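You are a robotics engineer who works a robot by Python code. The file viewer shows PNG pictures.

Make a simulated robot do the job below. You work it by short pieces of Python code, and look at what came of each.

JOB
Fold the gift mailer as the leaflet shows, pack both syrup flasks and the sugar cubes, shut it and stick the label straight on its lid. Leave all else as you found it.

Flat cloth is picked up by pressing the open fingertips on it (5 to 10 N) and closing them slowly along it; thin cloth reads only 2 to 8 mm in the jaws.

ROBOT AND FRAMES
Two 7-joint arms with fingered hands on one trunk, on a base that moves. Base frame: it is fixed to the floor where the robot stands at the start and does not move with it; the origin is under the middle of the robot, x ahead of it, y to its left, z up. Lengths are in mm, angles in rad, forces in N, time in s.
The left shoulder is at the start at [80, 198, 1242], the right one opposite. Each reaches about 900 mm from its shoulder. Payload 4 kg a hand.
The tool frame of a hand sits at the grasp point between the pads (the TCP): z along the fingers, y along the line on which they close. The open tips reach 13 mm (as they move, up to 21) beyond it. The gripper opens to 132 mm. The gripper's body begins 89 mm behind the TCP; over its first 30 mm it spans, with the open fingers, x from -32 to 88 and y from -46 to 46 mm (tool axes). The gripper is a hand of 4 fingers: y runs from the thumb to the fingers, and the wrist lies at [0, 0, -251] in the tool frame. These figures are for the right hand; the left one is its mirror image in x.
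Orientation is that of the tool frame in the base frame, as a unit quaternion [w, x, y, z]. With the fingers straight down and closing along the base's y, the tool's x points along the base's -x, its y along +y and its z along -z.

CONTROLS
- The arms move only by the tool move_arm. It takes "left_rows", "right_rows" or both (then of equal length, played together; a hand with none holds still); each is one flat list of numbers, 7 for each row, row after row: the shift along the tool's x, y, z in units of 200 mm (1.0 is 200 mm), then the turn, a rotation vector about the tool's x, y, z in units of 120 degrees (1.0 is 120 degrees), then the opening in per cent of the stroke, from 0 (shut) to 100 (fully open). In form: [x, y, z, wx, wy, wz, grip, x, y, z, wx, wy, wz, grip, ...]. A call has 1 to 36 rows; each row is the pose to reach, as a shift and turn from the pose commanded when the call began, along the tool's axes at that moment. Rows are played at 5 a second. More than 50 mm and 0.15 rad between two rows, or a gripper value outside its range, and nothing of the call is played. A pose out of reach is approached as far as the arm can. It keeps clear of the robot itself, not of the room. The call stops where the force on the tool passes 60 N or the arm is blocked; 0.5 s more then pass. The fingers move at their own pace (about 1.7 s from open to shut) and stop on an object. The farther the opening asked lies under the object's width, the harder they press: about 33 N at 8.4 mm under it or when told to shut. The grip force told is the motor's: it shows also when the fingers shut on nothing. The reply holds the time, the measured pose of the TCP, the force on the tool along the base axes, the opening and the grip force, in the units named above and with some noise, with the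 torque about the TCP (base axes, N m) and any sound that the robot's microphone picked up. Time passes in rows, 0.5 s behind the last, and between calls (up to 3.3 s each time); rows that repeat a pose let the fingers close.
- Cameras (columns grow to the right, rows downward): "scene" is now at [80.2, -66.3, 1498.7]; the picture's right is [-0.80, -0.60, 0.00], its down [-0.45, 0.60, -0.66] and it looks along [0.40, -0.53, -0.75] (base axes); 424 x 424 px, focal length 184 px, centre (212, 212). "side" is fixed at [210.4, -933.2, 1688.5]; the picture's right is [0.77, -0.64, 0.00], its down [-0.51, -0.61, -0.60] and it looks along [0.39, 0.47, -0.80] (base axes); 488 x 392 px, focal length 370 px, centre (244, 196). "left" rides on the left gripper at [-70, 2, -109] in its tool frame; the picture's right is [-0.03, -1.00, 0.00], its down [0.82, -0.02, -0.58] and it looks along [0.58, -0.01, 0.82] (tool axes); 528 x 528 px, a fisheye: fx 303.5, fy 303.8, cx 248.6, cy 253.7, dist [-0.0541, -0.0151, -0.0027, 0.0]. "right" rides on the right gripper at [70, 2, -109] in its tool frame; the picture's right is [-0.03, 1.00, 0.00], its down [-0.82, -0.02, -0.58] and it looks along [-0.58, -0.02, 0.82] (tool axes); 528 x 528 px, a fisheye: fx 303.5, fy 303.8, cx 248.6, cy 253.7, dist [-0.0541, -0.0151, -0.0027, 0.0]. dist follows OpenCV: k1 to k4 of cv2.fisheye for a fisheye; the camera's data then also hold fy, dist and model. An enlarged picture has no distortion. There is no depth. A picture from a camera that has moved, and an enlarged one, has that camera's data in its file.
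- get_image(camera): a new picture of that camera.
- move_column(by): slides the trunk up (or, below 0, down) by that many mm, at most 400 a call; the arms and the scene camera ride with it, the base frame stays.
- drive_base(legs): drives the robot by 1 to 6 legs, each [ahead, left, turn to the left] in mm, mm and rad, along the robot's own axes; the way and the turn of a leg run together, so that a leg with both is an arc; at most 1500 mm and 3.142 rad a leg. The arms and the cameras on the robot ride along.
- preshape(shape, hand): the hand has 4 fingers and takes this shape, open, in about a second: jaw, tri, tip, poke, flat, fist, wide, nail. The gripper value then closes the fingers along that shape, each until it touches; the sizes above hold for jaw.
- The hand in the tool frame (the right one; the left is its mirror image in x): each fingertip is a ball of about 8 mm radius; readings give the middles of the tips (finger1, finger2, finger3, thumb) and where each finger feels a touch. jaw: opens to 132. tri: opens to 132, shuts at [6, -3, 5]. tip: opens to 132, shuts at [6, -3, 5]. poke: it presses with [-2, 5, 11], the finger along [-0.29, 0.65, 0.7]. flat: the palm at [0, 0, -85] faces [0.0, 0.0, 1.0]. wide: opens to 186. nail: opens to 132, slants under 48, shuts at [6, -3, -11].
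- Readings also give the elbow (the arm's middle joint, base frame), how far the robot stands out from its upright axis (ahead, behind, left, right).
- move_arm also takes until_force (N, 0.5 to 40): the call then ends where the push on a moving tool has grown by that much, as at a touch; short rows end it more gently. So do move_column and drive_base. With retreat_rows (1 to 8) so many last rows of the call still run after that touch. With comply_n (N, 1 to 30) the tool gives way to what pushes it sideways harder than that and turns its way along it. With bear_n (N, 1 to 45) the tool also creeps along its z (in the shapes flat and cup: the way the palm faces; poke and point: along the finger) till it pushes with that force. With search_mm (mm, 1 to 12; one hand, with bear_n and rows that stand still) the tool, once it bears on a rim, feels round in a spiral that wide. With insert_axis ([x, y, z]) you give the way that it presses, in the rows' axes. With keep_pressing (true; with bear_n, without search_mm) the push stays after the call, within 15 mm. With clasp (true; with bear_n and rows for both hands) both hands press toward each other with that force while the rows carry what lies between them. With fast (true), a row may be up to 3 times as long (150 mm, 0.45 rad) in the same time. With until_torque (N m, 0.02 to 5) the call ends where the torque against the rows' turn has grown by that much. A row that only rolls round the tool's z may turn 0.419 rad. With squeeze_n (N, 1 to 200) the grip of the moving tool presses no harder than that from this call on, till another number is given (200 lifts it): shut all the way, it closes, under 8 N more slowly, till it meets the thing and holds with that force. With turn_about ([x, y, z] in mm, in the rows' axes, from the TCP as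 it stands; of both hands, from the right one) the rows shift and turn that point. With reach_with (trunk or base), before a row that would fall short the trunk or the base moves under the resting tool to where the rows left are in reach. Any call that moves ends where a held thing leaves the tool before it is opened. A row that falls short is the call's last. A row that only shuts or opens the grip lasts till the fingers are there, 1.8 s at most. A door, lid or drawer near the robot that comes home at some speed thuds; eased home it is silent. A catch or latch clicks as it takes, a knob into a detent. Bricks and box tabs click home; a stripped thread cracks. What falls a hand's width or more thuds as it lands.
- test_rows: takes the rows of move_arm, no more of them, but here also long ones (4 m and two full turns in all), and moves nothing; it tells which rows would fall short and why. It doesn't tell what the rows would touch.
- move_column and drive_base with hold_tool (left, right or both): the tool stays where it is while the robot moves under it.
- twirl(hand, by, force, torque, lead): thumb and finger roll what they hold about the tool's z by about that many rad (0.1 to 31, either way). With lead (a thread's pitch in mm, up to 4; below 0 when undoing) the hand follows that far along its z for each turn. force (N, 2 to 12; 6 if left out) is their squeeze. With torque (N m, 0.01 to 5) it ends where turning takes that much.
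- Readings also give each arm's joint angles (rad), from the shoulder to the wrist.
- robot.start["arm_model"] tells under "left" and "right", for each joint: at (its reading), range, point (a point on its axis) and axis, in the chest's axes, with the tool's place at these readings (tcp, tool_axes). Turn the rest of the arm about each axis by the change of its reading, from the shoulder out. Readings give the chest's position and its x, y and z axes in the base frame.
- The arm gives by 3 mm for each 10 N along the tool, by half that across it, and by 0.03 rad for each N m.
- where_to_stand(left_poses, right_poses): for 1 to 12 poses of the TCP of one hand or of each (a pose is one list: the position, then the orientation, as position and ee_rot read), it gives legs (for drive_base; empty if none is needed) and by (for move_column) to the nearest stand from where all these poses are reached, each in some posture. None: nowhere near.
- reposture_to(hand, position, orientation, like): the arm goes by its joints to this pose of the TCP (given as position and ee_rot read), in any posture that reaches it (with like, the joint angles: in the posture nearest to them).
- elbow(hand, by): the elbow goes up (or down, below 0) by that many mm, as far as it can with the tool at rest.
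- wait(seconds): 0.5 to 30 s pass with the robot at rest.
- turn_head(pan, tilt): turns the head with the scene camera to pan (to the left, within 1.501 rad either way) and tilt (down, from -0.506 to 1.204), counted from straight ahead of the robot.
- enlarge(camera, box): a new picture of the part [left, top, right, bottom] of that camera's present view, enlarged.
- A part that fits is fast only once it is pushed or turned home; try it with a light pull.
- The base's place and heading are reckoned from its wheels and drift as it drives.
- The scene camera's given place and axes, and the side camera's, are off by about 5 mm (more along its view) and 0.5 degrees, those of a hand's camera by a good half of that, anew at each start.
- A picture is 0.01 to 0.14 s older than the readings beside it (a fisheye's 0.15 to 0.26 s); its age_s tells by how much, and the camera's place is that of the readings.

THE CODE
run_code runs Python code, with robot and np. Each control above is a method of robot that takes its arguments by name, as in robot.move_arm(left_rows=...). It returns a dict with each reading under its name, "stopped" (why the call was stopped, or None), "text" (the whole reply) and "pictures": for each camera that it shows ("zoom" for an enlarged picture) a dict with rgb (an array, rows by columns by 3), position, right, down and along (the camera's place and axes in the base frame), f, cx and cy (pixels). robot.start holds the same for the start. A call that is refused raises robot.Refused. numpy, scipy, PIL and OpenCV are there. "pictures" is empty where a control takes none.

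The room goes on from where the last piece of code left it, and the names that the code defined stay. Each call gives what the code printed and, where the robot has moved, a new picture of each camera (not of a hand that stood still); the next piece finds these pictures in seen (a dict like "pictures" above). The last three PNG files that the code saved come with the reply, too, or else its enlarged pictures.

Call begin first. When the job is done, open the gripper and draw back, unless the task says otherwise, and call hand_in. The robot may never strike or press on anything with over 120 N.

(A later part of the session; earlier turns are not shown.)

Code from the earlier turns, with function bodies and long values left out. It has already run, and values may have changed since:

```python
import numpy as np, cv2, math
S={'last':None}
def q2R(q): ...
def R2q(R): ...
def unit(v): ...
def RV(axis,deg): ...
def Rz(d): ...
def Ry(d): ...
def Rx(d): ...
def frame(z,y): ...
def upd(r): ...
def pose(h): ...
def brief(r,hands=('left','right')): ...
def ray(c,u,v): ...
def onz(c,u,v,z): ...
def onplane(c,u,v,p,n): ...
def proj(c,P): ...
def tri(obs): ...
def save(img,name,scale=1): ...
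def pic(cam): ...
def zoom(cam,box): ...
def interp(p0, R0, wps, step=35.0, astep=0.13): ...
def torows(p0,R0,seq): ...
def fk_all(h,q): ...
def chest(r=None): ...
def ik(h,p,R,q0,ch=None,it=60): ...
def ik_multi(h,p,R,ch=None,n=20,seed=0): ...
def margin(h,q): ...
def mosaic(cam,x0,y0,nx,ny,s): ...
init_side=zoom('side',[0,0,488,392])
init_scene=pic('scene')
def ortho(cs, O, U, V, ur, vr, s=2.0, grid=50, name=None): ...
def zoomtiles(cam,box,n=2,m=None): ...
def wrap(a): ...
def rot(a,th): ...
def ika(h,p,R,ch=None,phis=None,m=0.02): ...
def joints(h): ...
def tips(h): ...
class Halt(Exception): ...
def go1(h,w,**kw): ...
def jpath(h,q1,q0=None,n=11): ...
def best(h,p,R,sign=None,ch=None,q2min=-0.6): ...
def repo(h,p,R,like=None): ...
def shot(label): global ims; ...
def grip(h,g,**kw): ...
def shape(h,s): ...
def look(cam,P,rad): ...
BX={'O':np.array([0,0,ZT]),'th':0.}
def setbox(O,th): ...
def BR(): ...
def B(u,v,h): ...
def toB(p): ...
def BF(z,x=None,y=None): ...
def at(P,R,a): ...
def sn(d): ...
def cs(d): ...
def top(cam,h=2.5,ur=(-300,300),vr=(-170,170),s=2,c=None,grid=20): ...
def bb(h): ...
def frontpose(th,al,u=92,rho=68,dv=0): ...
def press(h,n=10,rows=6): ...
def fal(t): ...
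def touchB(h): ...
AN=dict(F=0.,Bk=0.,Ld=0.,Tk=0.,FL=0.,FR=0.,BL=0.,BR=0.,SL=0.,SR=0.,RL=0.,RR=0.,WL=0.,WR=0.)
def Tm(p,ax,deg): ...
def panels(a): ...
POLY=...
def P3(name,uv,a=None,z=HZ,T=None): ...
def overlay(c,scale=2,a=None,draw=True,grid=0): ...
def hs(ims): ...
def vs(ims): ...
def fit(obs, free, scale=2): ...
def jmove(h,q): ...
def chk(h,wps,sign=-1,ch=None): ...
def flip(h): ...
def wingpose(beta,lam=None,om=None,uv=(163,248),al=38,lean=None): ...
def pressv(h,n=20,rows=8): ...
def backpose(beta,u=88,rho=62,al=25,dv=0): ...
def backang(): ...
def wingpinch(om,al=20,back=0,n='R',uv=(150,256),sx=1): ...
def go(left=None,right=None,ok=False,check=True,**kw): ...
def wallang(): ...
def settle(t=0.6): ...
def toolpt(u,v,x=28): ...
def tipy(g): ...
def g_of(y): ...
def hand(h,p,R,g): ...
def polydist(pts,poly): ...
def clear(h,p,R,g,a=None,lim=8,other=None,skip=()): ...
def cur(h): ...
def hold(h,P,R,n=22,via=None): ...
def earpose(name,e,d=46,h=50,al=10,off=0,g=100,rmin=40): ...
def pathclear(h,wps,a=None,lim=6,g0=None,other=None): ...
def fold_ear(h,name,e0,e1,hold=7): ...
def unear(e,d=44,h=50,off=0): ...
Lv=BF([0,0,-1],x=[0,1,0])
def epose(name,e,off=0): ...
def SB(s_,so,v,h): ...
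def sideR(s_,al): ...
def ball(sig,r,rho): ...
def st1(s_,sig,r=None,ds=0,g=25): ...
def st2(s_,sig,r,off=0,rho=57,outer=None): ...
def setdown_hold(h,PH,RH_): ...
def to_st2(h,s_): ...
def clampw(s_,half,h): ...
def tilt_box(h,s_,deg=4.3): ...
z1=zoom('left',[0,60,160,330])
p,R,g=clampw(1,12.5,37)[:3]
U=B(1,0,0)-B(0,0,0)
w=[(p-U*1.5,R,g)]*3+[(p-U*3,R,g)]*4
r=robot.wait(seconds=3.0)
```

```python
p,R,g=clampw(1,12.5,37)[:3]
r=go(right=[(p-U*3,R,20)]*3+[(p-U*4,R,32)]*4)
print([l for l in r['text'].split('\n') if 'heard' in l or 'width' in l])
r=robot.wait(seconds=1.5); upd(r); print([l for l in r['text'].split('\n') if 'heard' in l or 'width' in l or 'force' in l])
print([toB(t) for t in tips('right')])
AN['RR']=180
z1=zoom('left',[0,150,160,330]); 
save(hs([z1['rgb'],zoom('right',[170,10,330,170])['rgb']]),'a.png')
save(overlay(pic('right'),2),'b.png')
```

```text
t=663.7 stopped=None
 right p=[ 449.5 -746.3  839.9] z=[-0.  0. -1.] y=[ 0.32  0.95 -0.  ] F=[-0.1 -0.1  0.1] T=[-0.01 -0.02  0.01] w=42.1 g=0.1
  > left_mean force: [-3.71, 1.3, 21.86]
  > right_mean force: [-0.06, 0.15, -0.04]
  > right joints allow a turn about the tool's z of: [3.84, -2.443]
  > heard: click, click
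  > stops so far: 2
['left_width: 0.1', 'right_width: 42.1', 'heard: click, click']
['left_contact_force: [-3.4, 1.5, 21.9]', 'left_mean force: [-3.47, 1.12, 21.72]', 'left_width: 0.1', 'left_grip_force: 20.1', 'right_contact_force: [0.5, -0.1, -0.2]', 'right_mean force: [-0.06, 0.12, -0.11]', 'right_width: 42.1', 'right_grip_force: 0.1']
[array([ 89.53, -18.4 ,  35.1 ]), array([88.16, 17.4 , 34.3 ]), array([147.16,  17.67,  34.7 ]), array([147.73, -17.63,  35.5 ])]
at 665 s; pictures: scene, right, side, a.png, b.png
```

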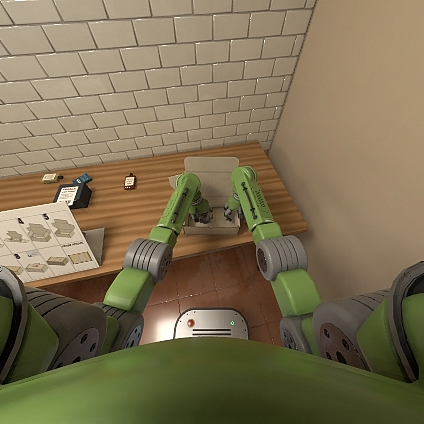

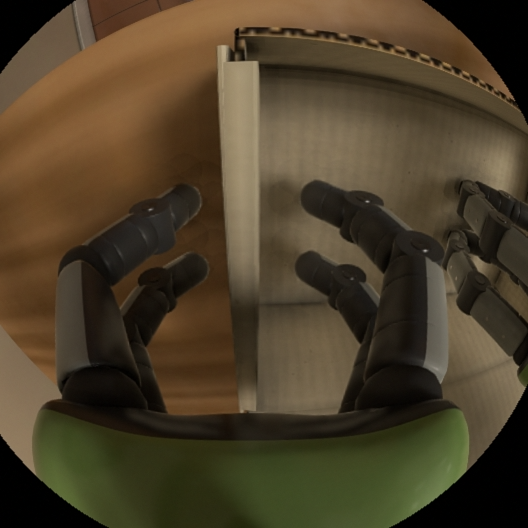

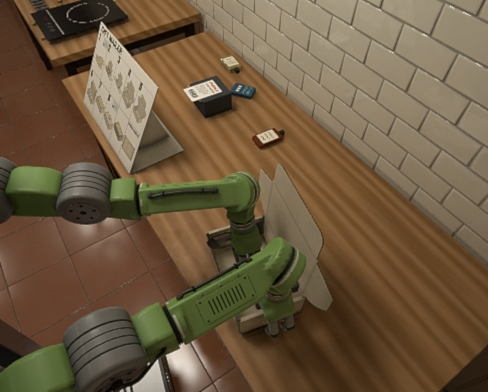

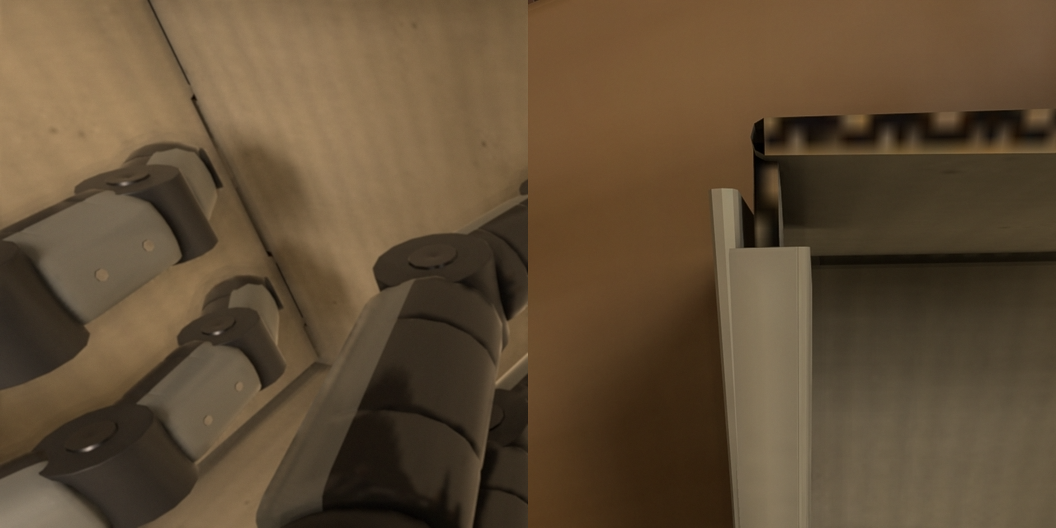

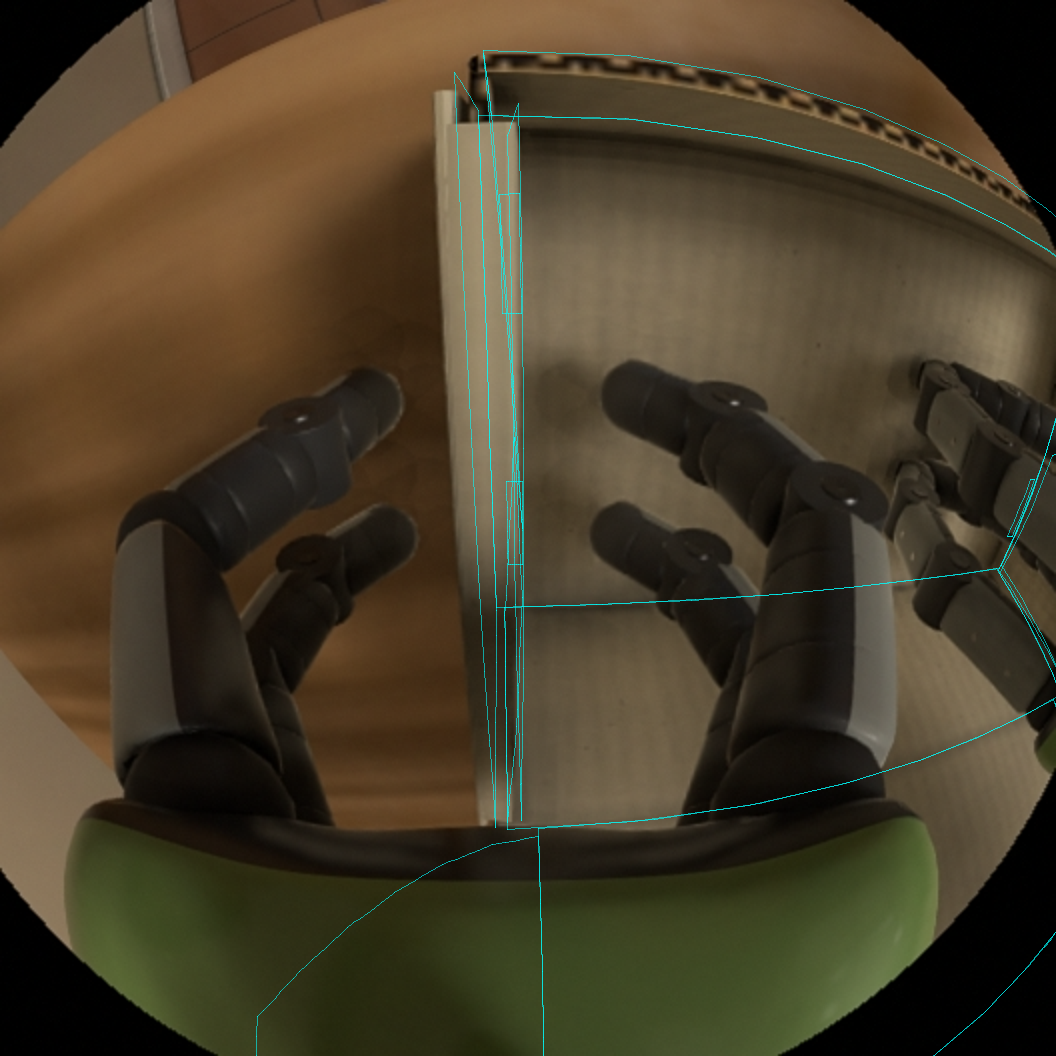

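```python
setbox(B(2,1.5,0),BX['th'])
p,R=pose('right'); 
pr=B(120,0,200); 
r=go(right=[(B(120,0,110),R,32),(B(120,-20,200),R,32)])
pl,Rl=pose('left')
print(toB(pl), Rl.round(2), joints('left'))
r=go(left=[(pl+[0,0,20],Rl,0),(B(-35,-10,130),Rl,0),(B(-70,-20,200),Rl,0)])
settle(0.5)
save(hs([overlay(pic('right'),1.5),overlay(pic('left'),1.5)]),'a.png')
save(overlay(look('side',B(0,30,80),230),2),'b.png')
```

```text
t=666.9 stopped=None
 right p=[ 428.7 -745.1  999.7] z=[ 0. -0. -1.] y=[0.31 0.95 0.  ] F=[ 0.4 -0.2 -0.6] T=[ 0.01  0.03 -0.02] w=42.1 g=0.0
  > right joints allow a turn about the tool's z of: [3.316, -2.793]
  > stops so far: 2
[-29.99  -0.06  15.7 ] [[ 0.95 -0.31 -0.06]
 [-0.31 -0.93 -0.21]
 [ 0.01  0.21 -0.98]] [-0.24  0.06  1.06  0.42  0.77 -1.79 -0.79]
t=668.8 stopped=None
 left p=[ 490.4 -560.9  988.7] z=[-0.06 -0.2  -0.98] y=[-0.31 -0.93  0.21] F=[-0.2 -0.9  0. ] T=[0.   0.02 0.01] w=0.1 g=19.1
  > left joints allow a turn about the tool's z of: [2.967, -3.491]
  > stops so far: 2
at 669 s; pictures: scene, right, left, side, a.png, b.png
```

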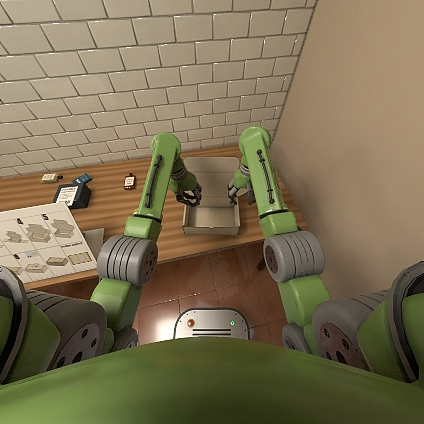

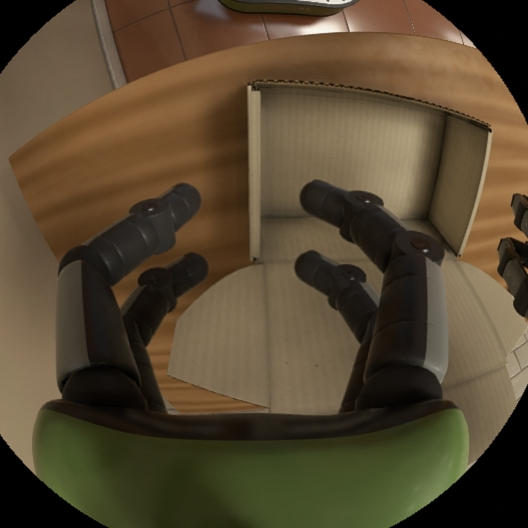

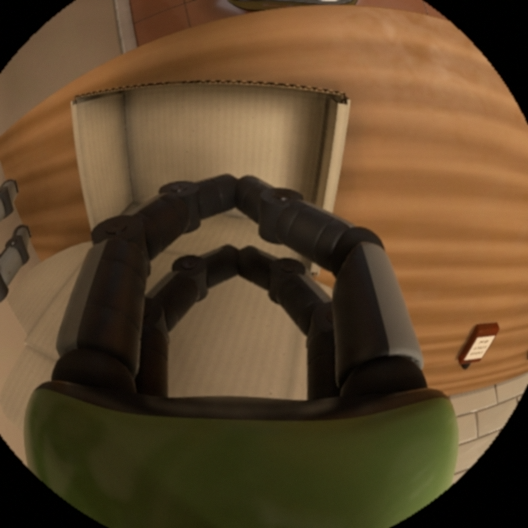

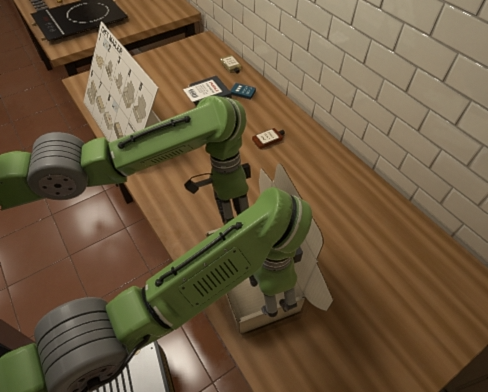

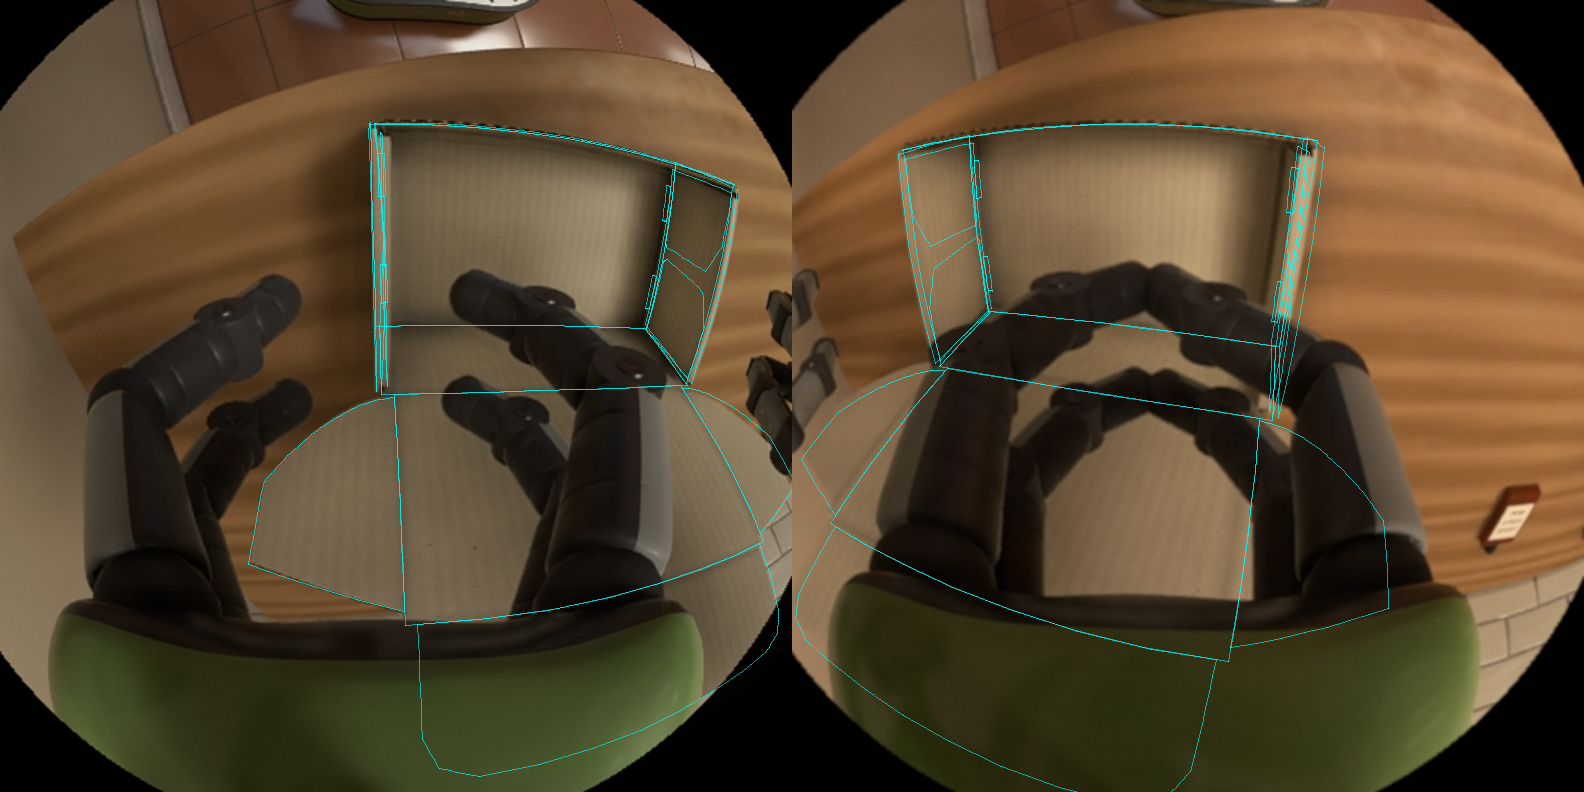

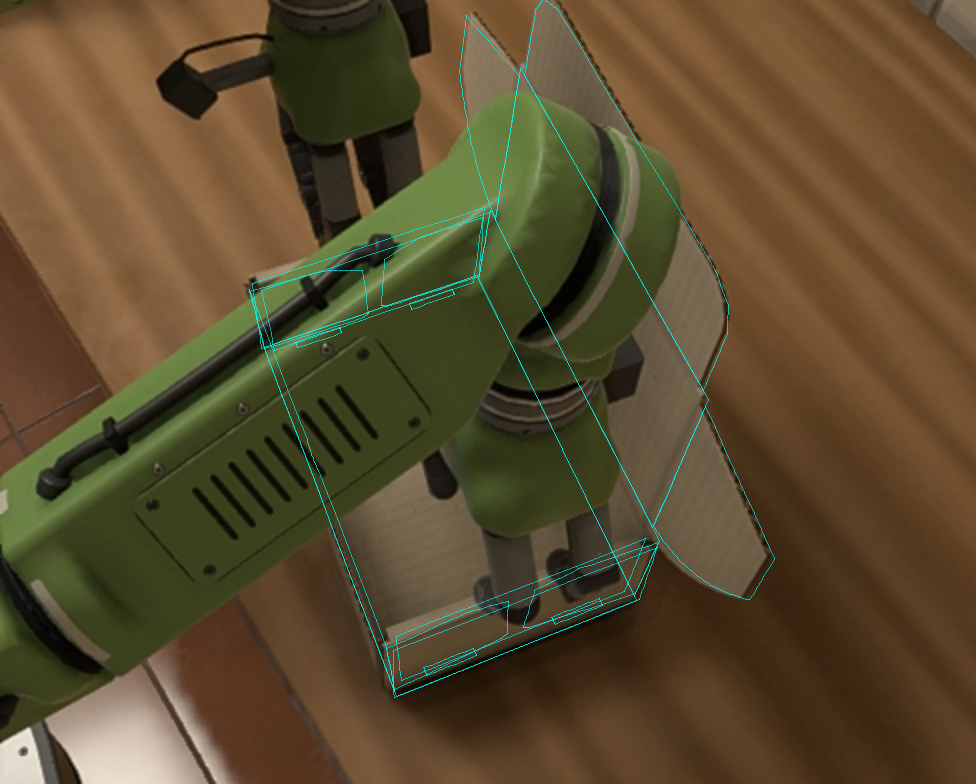

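```python
print(robot.start['arm_model']['left'])
print(chest())
a=look('side',[852,-277,810],110); b=look('side',[960,-25,810],110); c=look('side',[1030,145,810],110); d=look('side',[830,0,850],130)
save(vs([hs([a['rgb'],b['rgb']]),hs([c['rgb'],d['rgb']])]),'a.png',1.5)
save(init_scene['rgb'],'b.png',2)
save(init_side['rgb'],'c.png',2)
```

```text
{'at': [-0.60388, -0.02426, 1.37864, 0.70424, 1.85528, 2.85117, -2.25322], 'range': [[-1.8675, 1.8675], [-1.15192, 2.16421], [-0.45379, 1.65806], [0.03491, 2.56563], [-2.86234, 2.86234], [-2.86234, 2.86234], [-3.00197, 3.00197]], 'point': [[78.3, 199.0, 100.1], [78.5, 198.9, 0.0], [75.3, 201.0, -167.9], [216.7, 103.5, -168.5], [301.6, 44.9, -154.4], [452.4, -59.0, -56.8], [452.5, -59.1, -126.8]], 'axis': [[-0.0012, 0.0011, 1.0], [-0.5678, -0.8232, 0.0002], [-0.5678, -0.8232, 0.0002], [-0.5678, -0.8232, 0.0002], [-0.7266, 0.501, -0.4701], [-0.547, 0.6726, 0.4984], [-0.0017, 0.0013, 1.0]], 'slides': [False, False, False, False, False, False, False], 'tcp': [452.8, -59.4, -308.2], 'tool_axes': [[-1.0, -0.0001, -0.0016], [-0.0001, 1.0, -0.0013], [0.0017, -0.0013, -1.0]]}
(array([ -32.7, -465.8, 1312.2]), array([[ 0.95,  0.31,  0.  ],
       [-0.31,  0.95, -0.  ],
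       [-0.  ,  0.  ,  1.  ]]))
at 669 s; pictures: a.png, b.png, c.png
```

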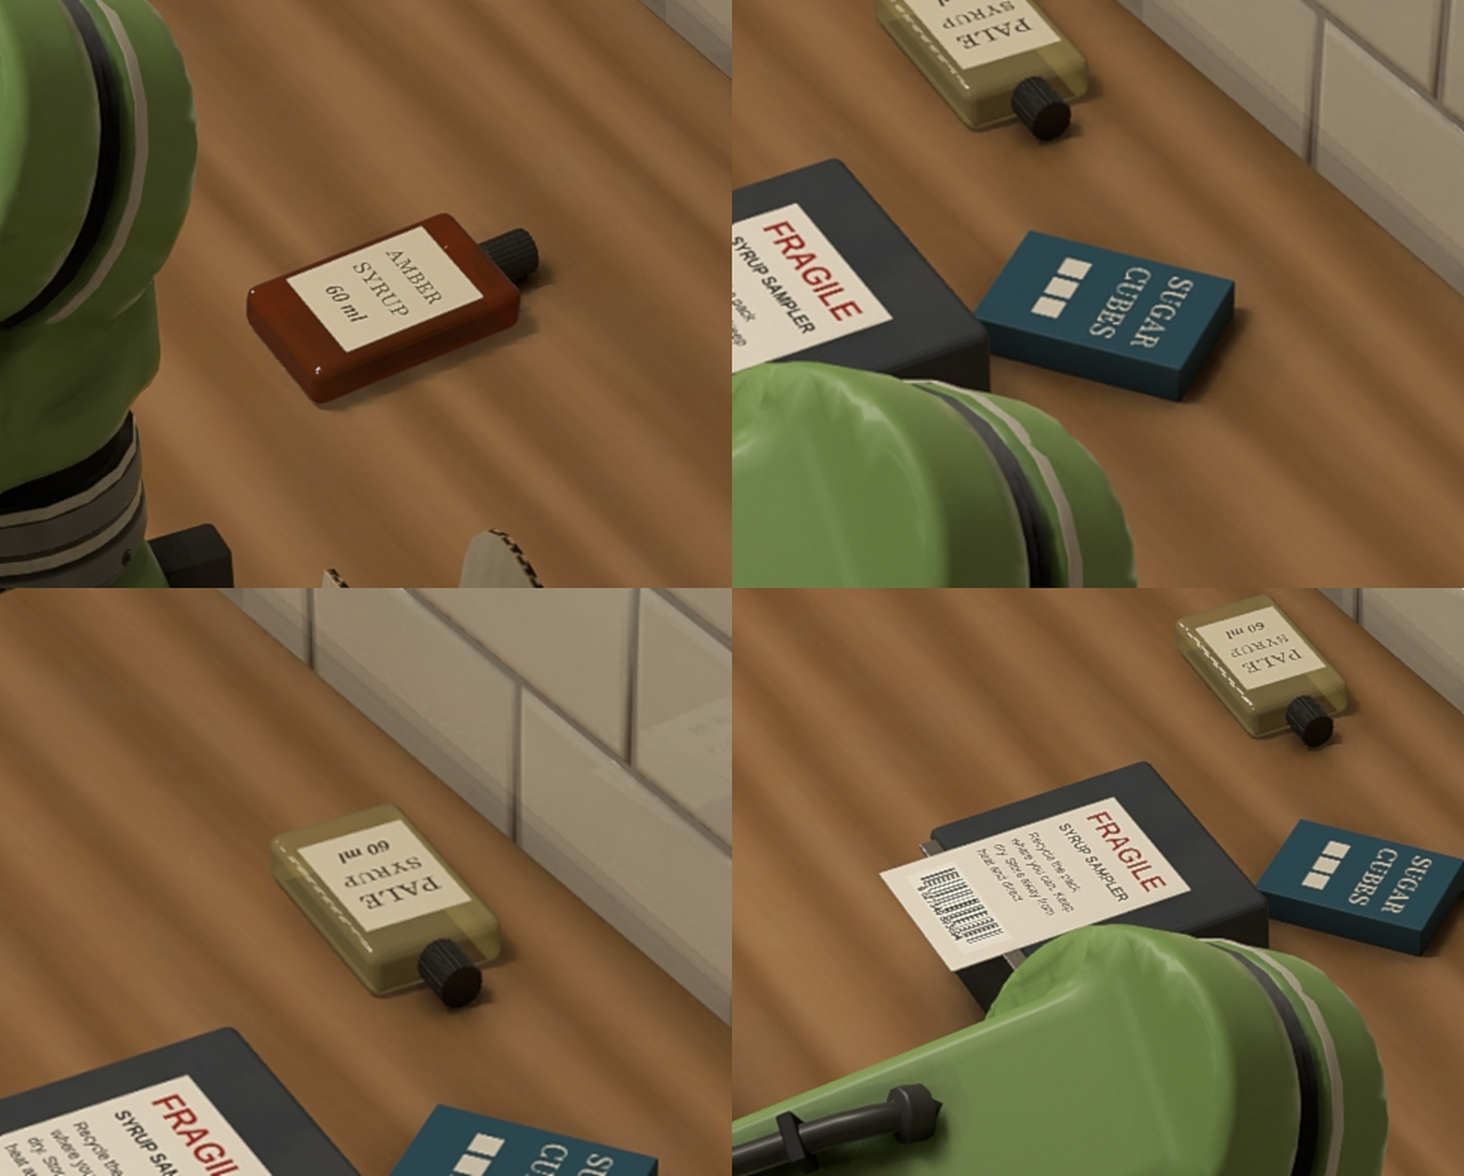

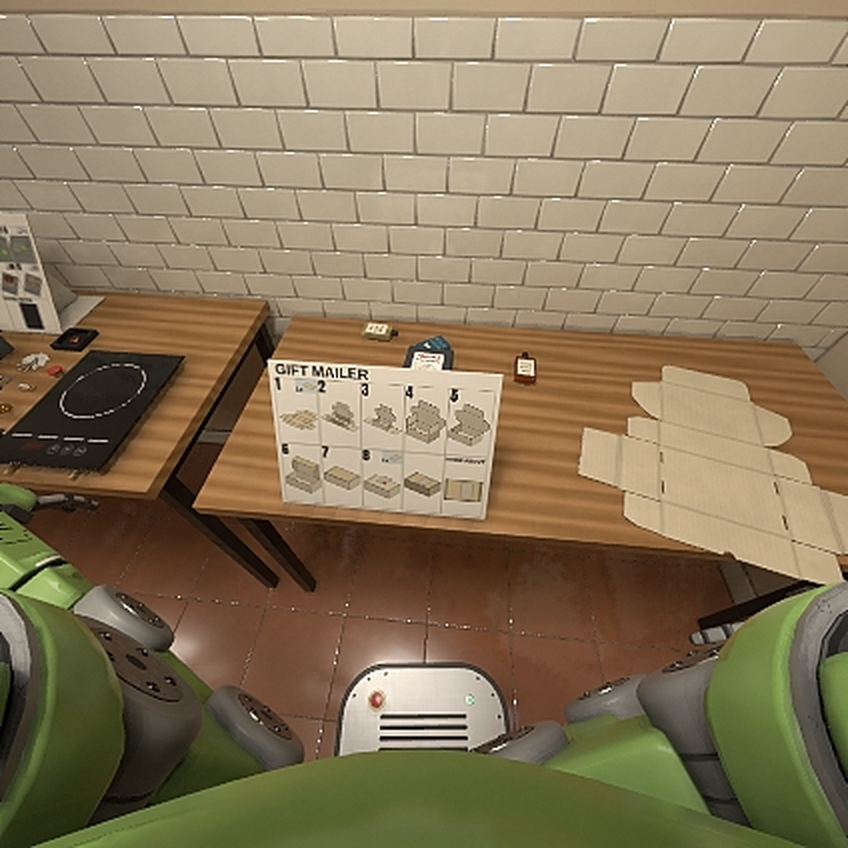

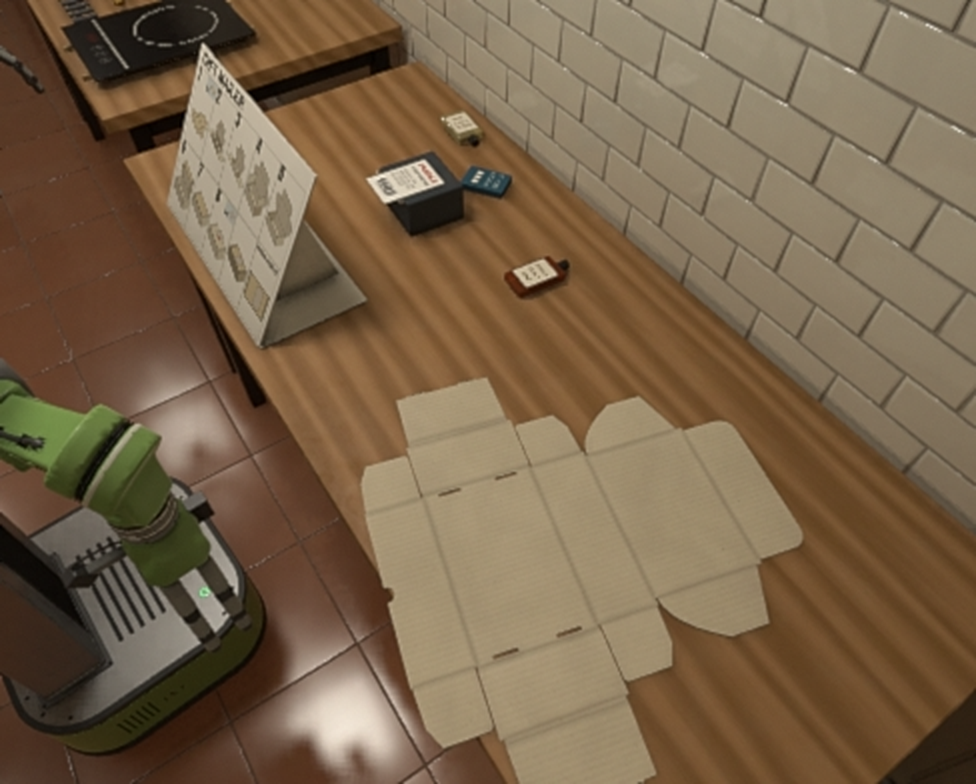

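```python
def vh(cam,top_px,bot_px,z0=800):
    P=onz(cam,*bot_px,z0) if False else None
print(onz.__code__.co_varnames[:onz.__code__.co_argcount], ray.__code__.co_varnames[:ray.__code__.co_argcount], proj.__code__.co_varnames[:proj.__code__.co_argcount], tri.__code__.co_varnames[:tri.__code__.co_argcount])
print(a['rgb'].shape)
ims=[ortho([a],np.array([852,-277,820.]),np.array([0,-1.,0]),np.array([1.,0,0]),(-90,90),(-90,90),4,10),
ortho([b],np.array([960,-25,822.]),np.array([0,-1.,0]),np.array([1.,0,0]),(-90,90),(-90,90),4,10),
ortho([c],np.array([1030,145,820.]),np.array([0,-1.,0]),np.array([1.,0,0]),(-90,90),(-90,90),4,10)]
save(hs(ims),'a.png')
```

```text
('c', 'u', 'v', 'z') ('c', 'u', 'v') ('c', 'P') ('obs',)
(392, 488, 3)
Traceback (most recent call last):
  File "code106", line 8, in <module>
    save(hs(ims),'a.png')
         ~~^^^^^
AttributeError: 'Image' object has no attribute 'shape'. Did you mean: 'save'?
at 669 s; pictures: none, as the robot has not moved
```

```python
save(hs([np.array(i) for i in ims]),'a.png')
# thickness from vertical edges
def hgt(cam,bot,topp):
    P=onz(cam,bot[0],bot[1],800.)
    best=None
    for h in np.arange(5,120,0.25):
        q=np.array(proj(cam,P+[0,0,h])).ravel()[:2]
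        e=np.linalg.norm(q-np.array(topp))
        if best is None or e<best[0]: best=(e,h)
    return P,best
print(hgt(b,((1181-732)/1.5,402/1.5),((1181-732)/1.5,372/1.5)))
print(hgt(a,(322/1.5,406/1.5),(318/1.5,372/1.5)))
```

```text
(array([950.17, -82.11, 800.  ]), (np.float64(0.4396144509077304), np.float64(13.5)))
(array([ 807.37, -300.57,  800.  ]), (np.float64(3.8580836363235207), np.float64(17.5)))
at 669 s; pictures: none, as the robot has not moved
```

```python
ims=[ortho([a],np.array([852,-277,818.]),np.array([0,-1.,0]),np.array([1.,0,0]),(-90,90),(-90,90),3,10),
ortho([b],np.array([960,-25,814.]),np.array([0,-1.,0]),np.array([1.,0,0]),(-90,90),(-90,90),3,10),
ortho([c],np.array([1030,145,818.]),np.array([0,-1.,0]),np.array([1.,0,0]),(-90,90),(-90,90),3,10)]
from PIL import Image
im=np.hstack([np.array(i.convert('RGB')) for i in ims]); print(im.shape)
Image.fromarray(im).save('items.png')
```

```text
(540, 1620, 3)
at 669 s; pictures: items.png
```

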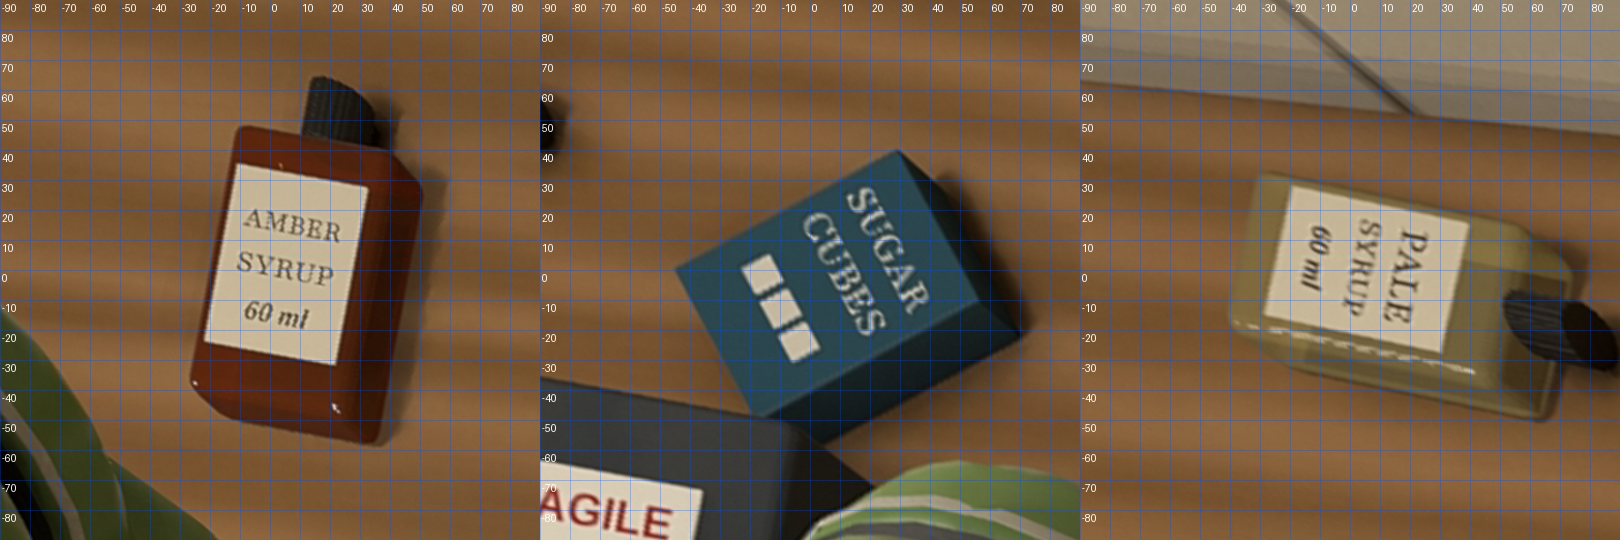

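```python
import types
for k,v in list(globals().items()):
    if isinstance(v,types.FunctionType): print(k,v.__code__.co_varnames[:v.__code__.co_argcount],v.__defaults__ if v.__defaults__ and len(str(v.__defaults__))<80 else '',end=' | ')
print()
L=tri([(init_scene,470/2,699/2),(init_side,204/2,592/2)])
print(L)
zb=(L[0] if isinstance(L,tuple) else L)[2]
for px in ((110,663),(48,700),(10,680)):
    print(onz(init_side,px[0]/2,px[1]/2,zb))
```

```text
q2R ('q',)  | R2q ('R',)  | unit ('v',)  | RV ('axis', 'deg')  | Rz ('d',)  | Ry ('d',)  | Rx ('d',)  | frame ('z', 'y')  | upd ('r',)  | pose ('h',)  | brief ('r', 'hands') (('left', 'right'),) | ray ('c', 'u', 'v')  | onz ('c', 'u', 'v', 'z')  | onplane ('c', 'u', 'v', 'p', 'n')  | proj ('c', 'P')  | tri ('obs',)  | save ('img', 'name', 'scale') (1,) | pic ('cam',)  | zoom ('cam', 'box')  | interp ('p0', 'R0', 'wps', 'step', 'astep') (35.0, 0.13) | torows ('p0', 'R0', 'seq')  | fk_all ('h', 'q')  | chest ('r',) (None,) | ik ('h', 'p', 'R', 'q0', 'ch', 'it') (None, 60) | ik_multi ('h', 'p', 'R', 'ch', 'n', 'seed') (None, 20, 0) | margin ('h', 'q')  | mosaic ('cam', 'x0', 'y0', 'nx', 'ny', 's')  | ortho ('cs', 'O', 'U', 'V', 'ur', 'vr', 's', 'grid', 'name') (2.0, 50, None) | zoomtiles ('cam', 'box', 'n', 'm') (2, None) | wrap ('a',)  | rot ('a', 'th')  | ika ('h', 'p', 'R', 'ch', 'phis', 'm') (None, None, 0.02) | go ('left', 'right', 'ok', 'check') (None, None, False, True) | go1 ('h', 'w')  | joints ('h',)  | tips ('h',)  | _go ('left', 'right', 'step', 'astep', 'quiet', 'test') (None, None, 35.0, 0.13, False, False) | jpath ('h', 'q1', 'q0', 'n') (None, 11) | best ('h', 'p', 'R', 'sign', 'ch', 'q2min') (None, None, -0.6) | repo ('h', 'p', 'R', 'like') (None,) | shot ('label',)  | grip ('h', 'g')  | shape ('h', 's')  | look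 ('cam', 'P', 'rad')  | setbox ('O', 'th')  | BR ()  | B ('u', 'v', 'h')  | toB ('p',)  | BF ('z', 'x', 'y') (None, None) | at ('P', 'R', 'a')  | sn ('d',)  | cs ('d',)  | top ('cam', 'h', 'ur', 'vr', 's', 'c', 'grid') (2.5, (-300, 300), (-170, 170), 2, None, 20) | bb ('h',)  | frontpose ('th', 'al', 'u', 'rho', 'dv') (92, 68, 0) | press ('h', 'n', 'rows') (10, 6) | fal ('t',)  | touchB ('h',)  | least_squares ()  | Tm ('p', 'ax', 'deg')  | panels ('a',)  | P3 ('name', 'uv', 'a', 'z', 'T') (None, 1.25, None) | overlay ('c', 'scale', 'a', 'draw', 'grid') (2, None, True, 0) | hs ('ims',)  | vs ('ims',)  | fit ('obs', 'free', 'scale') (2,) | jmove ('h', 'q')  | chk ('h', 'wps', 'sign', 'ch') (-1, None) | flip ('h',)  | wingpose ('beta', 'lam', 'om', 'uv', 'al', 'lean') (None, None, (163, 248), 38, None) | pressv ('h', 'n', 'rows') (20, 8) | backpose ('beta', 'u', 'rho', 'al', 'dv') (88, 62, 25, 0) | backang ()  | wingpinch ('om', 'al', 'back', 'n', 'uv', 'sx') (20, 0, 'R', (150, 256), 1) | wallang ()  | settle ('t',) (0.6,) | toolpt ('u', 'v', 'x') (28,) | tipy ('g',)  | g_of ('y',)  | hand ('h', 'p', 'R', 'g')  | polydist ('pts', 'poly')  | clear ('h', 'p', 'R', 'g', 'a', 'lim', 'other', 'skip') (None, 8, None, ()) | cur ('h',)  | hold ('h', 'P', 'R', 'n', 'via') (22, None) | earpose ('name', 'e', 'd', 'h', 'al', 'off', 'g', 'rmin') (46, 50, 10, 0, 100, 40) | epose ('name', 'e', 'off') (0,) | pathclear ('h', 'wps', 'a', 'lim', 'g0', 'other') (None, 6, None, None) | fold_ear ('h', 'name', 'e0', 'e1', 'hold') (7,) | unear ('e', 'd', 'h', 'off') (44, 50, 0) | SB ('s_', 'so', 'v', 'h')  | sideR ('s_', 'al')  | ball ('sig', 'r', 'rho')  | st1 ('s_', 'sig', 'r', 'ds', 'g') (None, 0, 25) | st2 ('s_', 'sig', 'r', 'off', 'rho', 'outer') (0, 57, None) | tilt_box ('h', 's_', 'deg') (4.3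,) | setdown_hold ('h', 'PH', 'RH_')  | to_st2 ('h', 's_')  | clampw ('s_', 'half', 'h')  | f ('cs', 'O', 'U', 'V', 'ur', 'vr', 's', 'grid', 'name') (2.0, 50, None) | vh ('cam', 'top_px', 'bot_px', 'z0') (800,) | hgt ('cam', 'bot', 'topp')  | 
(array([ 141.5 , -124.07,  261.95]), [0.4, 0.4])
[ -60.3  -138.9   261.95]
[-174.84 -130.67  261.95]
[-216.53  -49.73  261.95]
at 669 s; pictures: none, as the robot has not moved
```

```python
o=fk_all('left',joints('left')); print(type(o),len(o)); 
for x in o: print(np.round(np.array(x),1) if not isinstance(x,list) else [np.round(i,1) for i in x])
print(ika('left',*pose('left'))[:2])
print(best('left',*pose('left'),sign=-1))
print(S['last']['left_elbow'] if 'left_elbow' in S['last'] else S['last'].keys())
# leaflet corners
for nm,ps,pp,z in (('botR',(262,345),(487,519),800),('backR',(366,300),None,800)):
    print(nm,onz(init_side,ps[0]/2,ps[1]/2,z))
print('topR',tri([(init_side,316/2,175/2),(init_scene,503/2,374/2)]))
print('topL',tri([(init_side,204/2,45/2),(init_scene,268/2,359/2)]))
print('botL',tri([(init_side,167/2,205/2),(init_scene,283/2,503/2)]))
print('botR',tri([(init_side,262/2,345/2),(init_scene,487/2,519/2)]))
```

```text
<class 'tuple'> 4
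[ 524.9   73.6 -323.4]
[[ 1.  -0.   0. ]
 [-0.  -1.  -0.2]
 [ 0.   0.2 -1. ]]
[[  78.3  199.   100.1]
 [  78.5  198.9   -0. ]
 [  59.   201.9 -166.8]
 [ 225.8  174.7 -136.2]
 [ 328.4  157.9 -140.8]
 [ 523.5  126.1  -77.5]
 [ 523.9  111.5 -146. ]]
[[-0.   0.   1. ]
 [-0.2 -1.   0. ]
 [-0.2 -1.   0. ]
 [-0.2 -1.   0. ]
 [-0.9  0.2 -0.3]
 [-0.8 -0.3  0.6]
 [-0.   0.2  1. ]]
[[-0.16 -0.1   1.63  0.35  2.5   2.33  0.93]
 [-0.16 -0.1   1.63  0.35  1.07 -2.33 -0.49]]
[-0.16 -0.04  1.34  0.73  1.29 -2.6  -0.25]
[236.8, -370.5, 1175.0]
botR [ 425.4  -114.26  800.  ]
backR [ 607.56 -137.19  800.  ]
topR (array([ 567.73, -134.38, 1062.14]), [2.9, 2.9])
topL (array([ 608.94,  279.34, 1060.83]), [4.0, 4.0])
botL (array([454.5 , 291.57, 806.63]), [3.8, 3.8])
botR (array([ 418.86, -124.83,  809.08]), [4.3, 4.3])
at 669 s; pictures: none, as the robot has not moved
```

```python
def grid4(a,b,c,d,n=14):
    a,b,c,d=map(np.array,(a,b,c,d)); s=np.linspace(0,1,n)
    return np.array([(a*(1-i)+b*i)*(1-j)+(d*(1-i)+c*i)*j for i in s for j in s])
LEAF=np.vstack([grid4([419,-125,800],[456,291,800],[609,279,1065],[568,-136,1065],20),grid4([608,-138,800],[648,277,800],[609,279,1065],[568,-136,1065],20)])
def lidpts(a=None):
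    a=a or AN; out=[]
    for nm in POLY:
        P=np.array(POLY[nm],float); c=P.mean(0)
        for i in range(len(P)):
            for s in np.linspace(0,1,5):
                e=P[i]*(1-s)+P[(i+1)%len(P)]*s
                for k in (1,0.6,0.25): out.append((nm,c+(e-c)*k))
    T=panels(a)
    return np.array([np.ravel(P3(nm,uv,a,1.25,T)) for nm,uv in out])
RAD=[85,80,78,72,62,60]
def armpts(h,q,ch):
    tcp,Rt,pts,ax=fk_all(h,q); c,Rc=ch
    W=[c+Rc@p for p in pts]; T=c+Rc@tcp; Rw=Rc@Rt
    out=[]
    for i in range(6):
        for s in np.linspace(0,1,6): out.append((*(W[i]*(1-s)+W[i+1]*s),RAD[i],i))
    for z in (-170,-140,-110): out.append((*(T+Rw@[0,0,z]),55,6))
    sx=1 if h=='right' else -1
    out.append((*(T+Rw@[75*sx,0,-115]),30,7))
    return np.array(out)
def wallx(y): return 1106+(y-145)*np.tan(np.radians(5.5))
def armclear(h,q=None,ch=None,BOXP=None):
    q=joints(h) if q is None else q; ch=ch or chest()
    A=armpts(h,q,ch); res={}
    for nm,O in (('leaf',LEAF),('box',BOXP if BOXP is not None else S['boxp'])):
        d=np.linalg.norm(A[:,None,:3]-O[None],axis=2).min(1)-A[:,3]; res[nm]=(int(d.min()),int(A[d.argmin(),4]))
    d=wallx(A[:,1])-A[:,0]-A[:,3]; res['wall']=(int(d.min()),int(A[d.argmin(),4]))
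    d=A[:,1]+1150-A[:,3]; res['rwall']=int(d.min())
    return res
S['boxp']=lidpts(); print(S['boxp'].shape,S['boxp'].max(0))
def stand(x,y,deg,z): return (np.array([x,y,z],float),Rz(deg))
def LD(deg): return frame([0,0,-1],[sn(deg),-cs(deg),0])   # tool down, tool x along heading deg
print(LD(-18.4).round(2),Lv.round(2))
tg={'amber':([851,-283,811],LD(-10)),'sugar':([955,-30,809],LD(-61.6)),'pale':([1029,138,811],LD(-102)),'box':(B(-50,5,14),Lv),'boxs':(B(58,0,12),LD(-108.4))}
for st in ((200,-330,-30,1350),(200,-330,-30,1400),(270,-150,-50,1400),(290,-80,-55,1400),(330,-100,-45,1400),(330,-60,-45,1360)):
    ch=stand(*st); print(st)
    for k,(p,R) in tg.items():
        try:
            q=best('left',np.array(p,float),R,sign=-1,ch=ch)
            print('   ',k,None if q is None else (np.round(q,2),armclear('left',q,ch)))
        except Exception as e: print('   ',k,'none',e)
```

```text
(1305, 3) [ 627.87 -490.61 1106.33]
[[ 0.95 -0.32  0.  ]
 [-0.32 -0.95  0.  ]
 [ 0.    0.   -1.  ]] [[ 0.95 -0.32  0.  ]
 [-0.32 -0.95  0.  ]
 [ 0.    0.   -1.  ]]
(200, -330, -30, 1350)
    amber (array([ 0.35,  0.28,  0.45,  0.88,  0.64, -1.96, -0.93]), {'leaf': (20, 2), 'box': (179, 3), 'wall': (151, 4), 'rwall': 804})
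    sugar None
    pale None
    box (array([-0.7 ,  0.03,  0.43,  1.29,  0.76, -2.17,  0.09]), {'leaf': (135, 2), 'box': (20, 7), 'wall': (464, 4), 'rwall': 496})
    boxs (array([-0.84,  0.39,  0.3 ,  0.91,  0.64, -1.96, -1.45]), {'leaf': (179, 1), 'box': (13, 6), 'wall': (493, 4), 'rwall': 395})
(200, -330, -30, 1400)
    amber (array([ 0.35,  0.39,  0.24,  0.84,  0.55, -1.77, -1.02]), {'leaf': (37, 2), 'box': (186, 3), 'wall': (151, 4), 'rwall': 804})
    sugar None
    pale None
    box (array([-0.7 , -0.05,  0.63,  0.95,  0.59, -1.86, -0.07]), {'leaf': (156, 2), 'box': (19, 7), 'wall': (464, 4), 'rwall': 496})
    boxs (array([-0.84,  0.41,  0.36,  0.62,  0.51, -1.67, -1.59]), {'leaf': (209, 1), 'box': (13, 6), 'wall': (493, 4), 'rwall': 395})
(270, -150, -50, 1400)
    amber (array([ 0.38,  0.03,  0.53,  0.98,  0.59, -1.86, -0.67]), {'leaf': (-31, 2), 'box': (233, 4), 'wall': (151, 4), 'rwall': 804})
    sugar (array([ 0.98,  0.34,  0.29,  0.83,  0.55, -1.77, -2.21]), {'leaf': (24, 2), 'box': (370, 2), 'wall': (72, 4), 'rwall': 982})
    pale None
    box (array([-0.63,  0.44,  0.33,  0.62,  0.51, -1.67,  0.11]), {'leaf': (106, 2), 'box': (20, 7), 'wall': (464, 4), 'rwall': 496})
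    boxs None
(290, -80, -55, 1400)
    amber (array([ 0.34,  0.07,  0.49,  0.98,  0.59, -1.86, -0.53]), {'leaf': (-22, 2), 'box': (238, 7), 'wall': (152, 4), 'rwall': 804})
    sugar (array([ 0.96,  0.13,  0.57,  0.77,  0.55, -1.77, -2.1 ]), {'leaf': (19, 2), 'box': (401, 2), 'wall': (72, 4), 'rwall': 1034})
    pale None
    box None
    boxs None
(330, -100, -45, 1400)
    amber (array([ 0.1 , -0.01,  0.57,  0.98,  0.59, -1.86, -0.46]), {'leaf': (-15, 2), 'box': (238, 7), 'wall': (151, 4), 'rwall': 804})
    sugar (array([ 0.75,  0.05,  0.49,  1.  ,  0.59, -1.86, -2.02]), {'leaf': (4, 2), 'box': (406, 2), 'wall': (72, 4), 'rwall': 1050})
    pale None
    box None
    boxs None
(330, -60, -45, 1360)
    amber (array([ 0.03,  0.15,  0.36,  1.16,  0.7 , -2.06, -0.29]), {'leaf': (-33, 2), 'box': (238, 7), 'wall': (151, 4), 'rwall': 804})
    sugar (array([ 0.66,  0.06,  0.45,  1.16,  0.7 , -2.06, -1.82]), {'leaf': (-27, 2), 'box': (426, 2), 'wall': (72, 4), 'rwall': 1057})
    pale (array([ 1.01,  0.44,  0.31,  0.79,  0.59, -1.86, -2.98]), {'leaf': (43, 2), 'box': (492, 2), 'wall': (14, 4), 'rwall': 1090})
    box None
    boxs None
at 669 s; pictures: none, as the robot has not moved
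```

```python
r=robot.move_column(by=85); upd(r)
def RB(x,y,z):
    c,Rc=chest(); p=c+Rc@np.array([x,y,0.]); p[2]=z; return p
def head_deg(): 
    c,Rc=chest(); return np.degrees(np.arctan2(Rc[1,0],Rc[0,0]))
pr,Rr=pose('right')
go(right=[(RB(380,-400,1060),Rz(-15)@Rr,32),(RB(330,-450,1050),Rz(-30)@Rr,32)],left=[(RB(450,190,1050),LD(-18),60)])
print(armclear('left'),armclear('right'))
def legs_to(x,y,deg):
    X,Y,H=S['last']['robot x, y, heading'] if 'robot x, y, heading' in S['last'] else None
    d=Rz(-np.degrees(H))@np.array([x-X,y-Y,0]); return d[0],d[1],np.radians(deg)-H
print([k for k in S['last'] if 'robot' in k or 'base' in k])
print(legs_to(205,-350,-30))
```

```text
t=674.5 stopped=None
 left p=[ 454.6 -423.8 1050.7] z=[ 0.  0. -1.] y=[-0.31 -0.95 -0.  ] F=[-0.3 -0.1  0.2] T=[ 0.02  0.04 -0.02] w=78.6 g=0.0
 right p=[ 140.5 -997.5 1049.3] z=[ 0.01  0.01 -1.  ] y=[0.74 0.67 0.01] F=[ 0.4 -0.1 -0.1] T=[ 0.01 -0.03  0.02] w=42.1 g=0.1
  > left joints allow a turn about the tool's z of: [2.618, -3.316]
  > right joints allow a turn about the tool's z of: [3.665, -2.443]
  > stops so far: 2
{'leaf': (268, 6), 'box': (167, 6), 'wall': (536, 4), 'rwall': 665} {'leaf': (709, 1), 'box': (384, 6), 'wall': (795, 4), 'rwall': 91}
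['robot x, y, heading']
(np.float64(191.44268515380776), np.float64(177.12740697334237), np.float64(-0.2085987755982988))
at 675 s; pictures: scene, right, left, side
```

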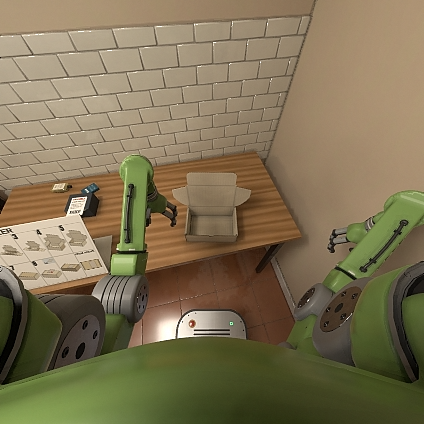

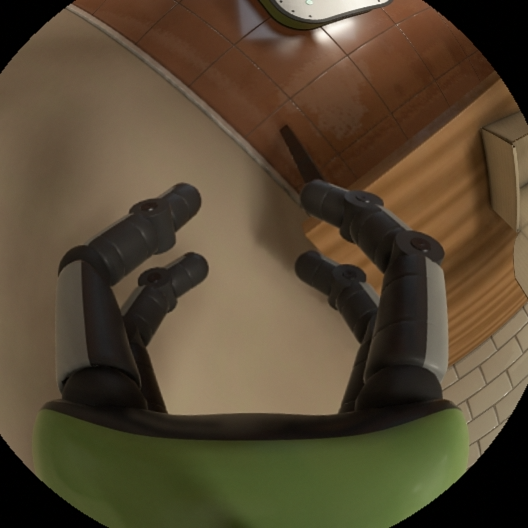

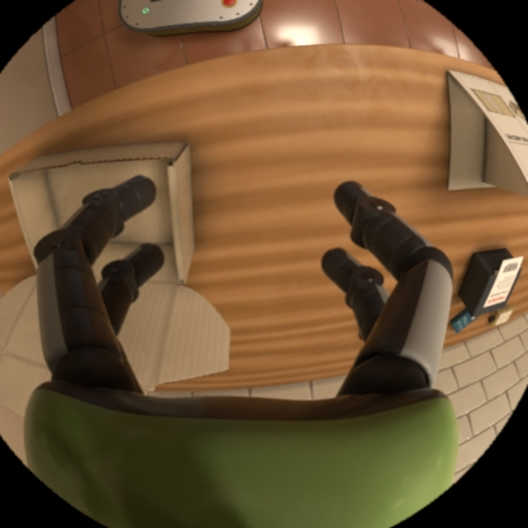

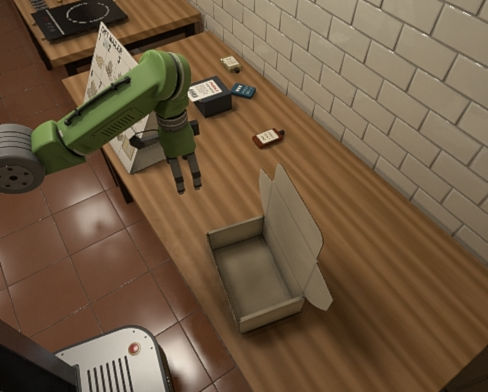

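```python
r=robot.drive_base(legs=[[130,160,0]]); upd(r); print(r['stopped'], r['robot x, y, heading'])
print(armclear('left'),armclear('right'))
save(pic('side')['rgb'],'a',2)
```

```text
None [135.9, -354.9, -0.316]
{'leaf': (144, 3), 'box': (189, 6), 'wall': (372, 4), 'rwall': 780} {'leaf': (517, 1), 'box': (208, 6), 'wall': (632, 4), 'rwall': 207}
Traceback (most recent call last):
  File "code113", line 3, in <module>
    save(pic('side')['rgb'],'a',2)
    ~~~~^^^^^^^^^^^^^^^^^^^^^^^^^^
ValueError: unknown file extension:
at 677 s; pictures: scene, right, left, side
```

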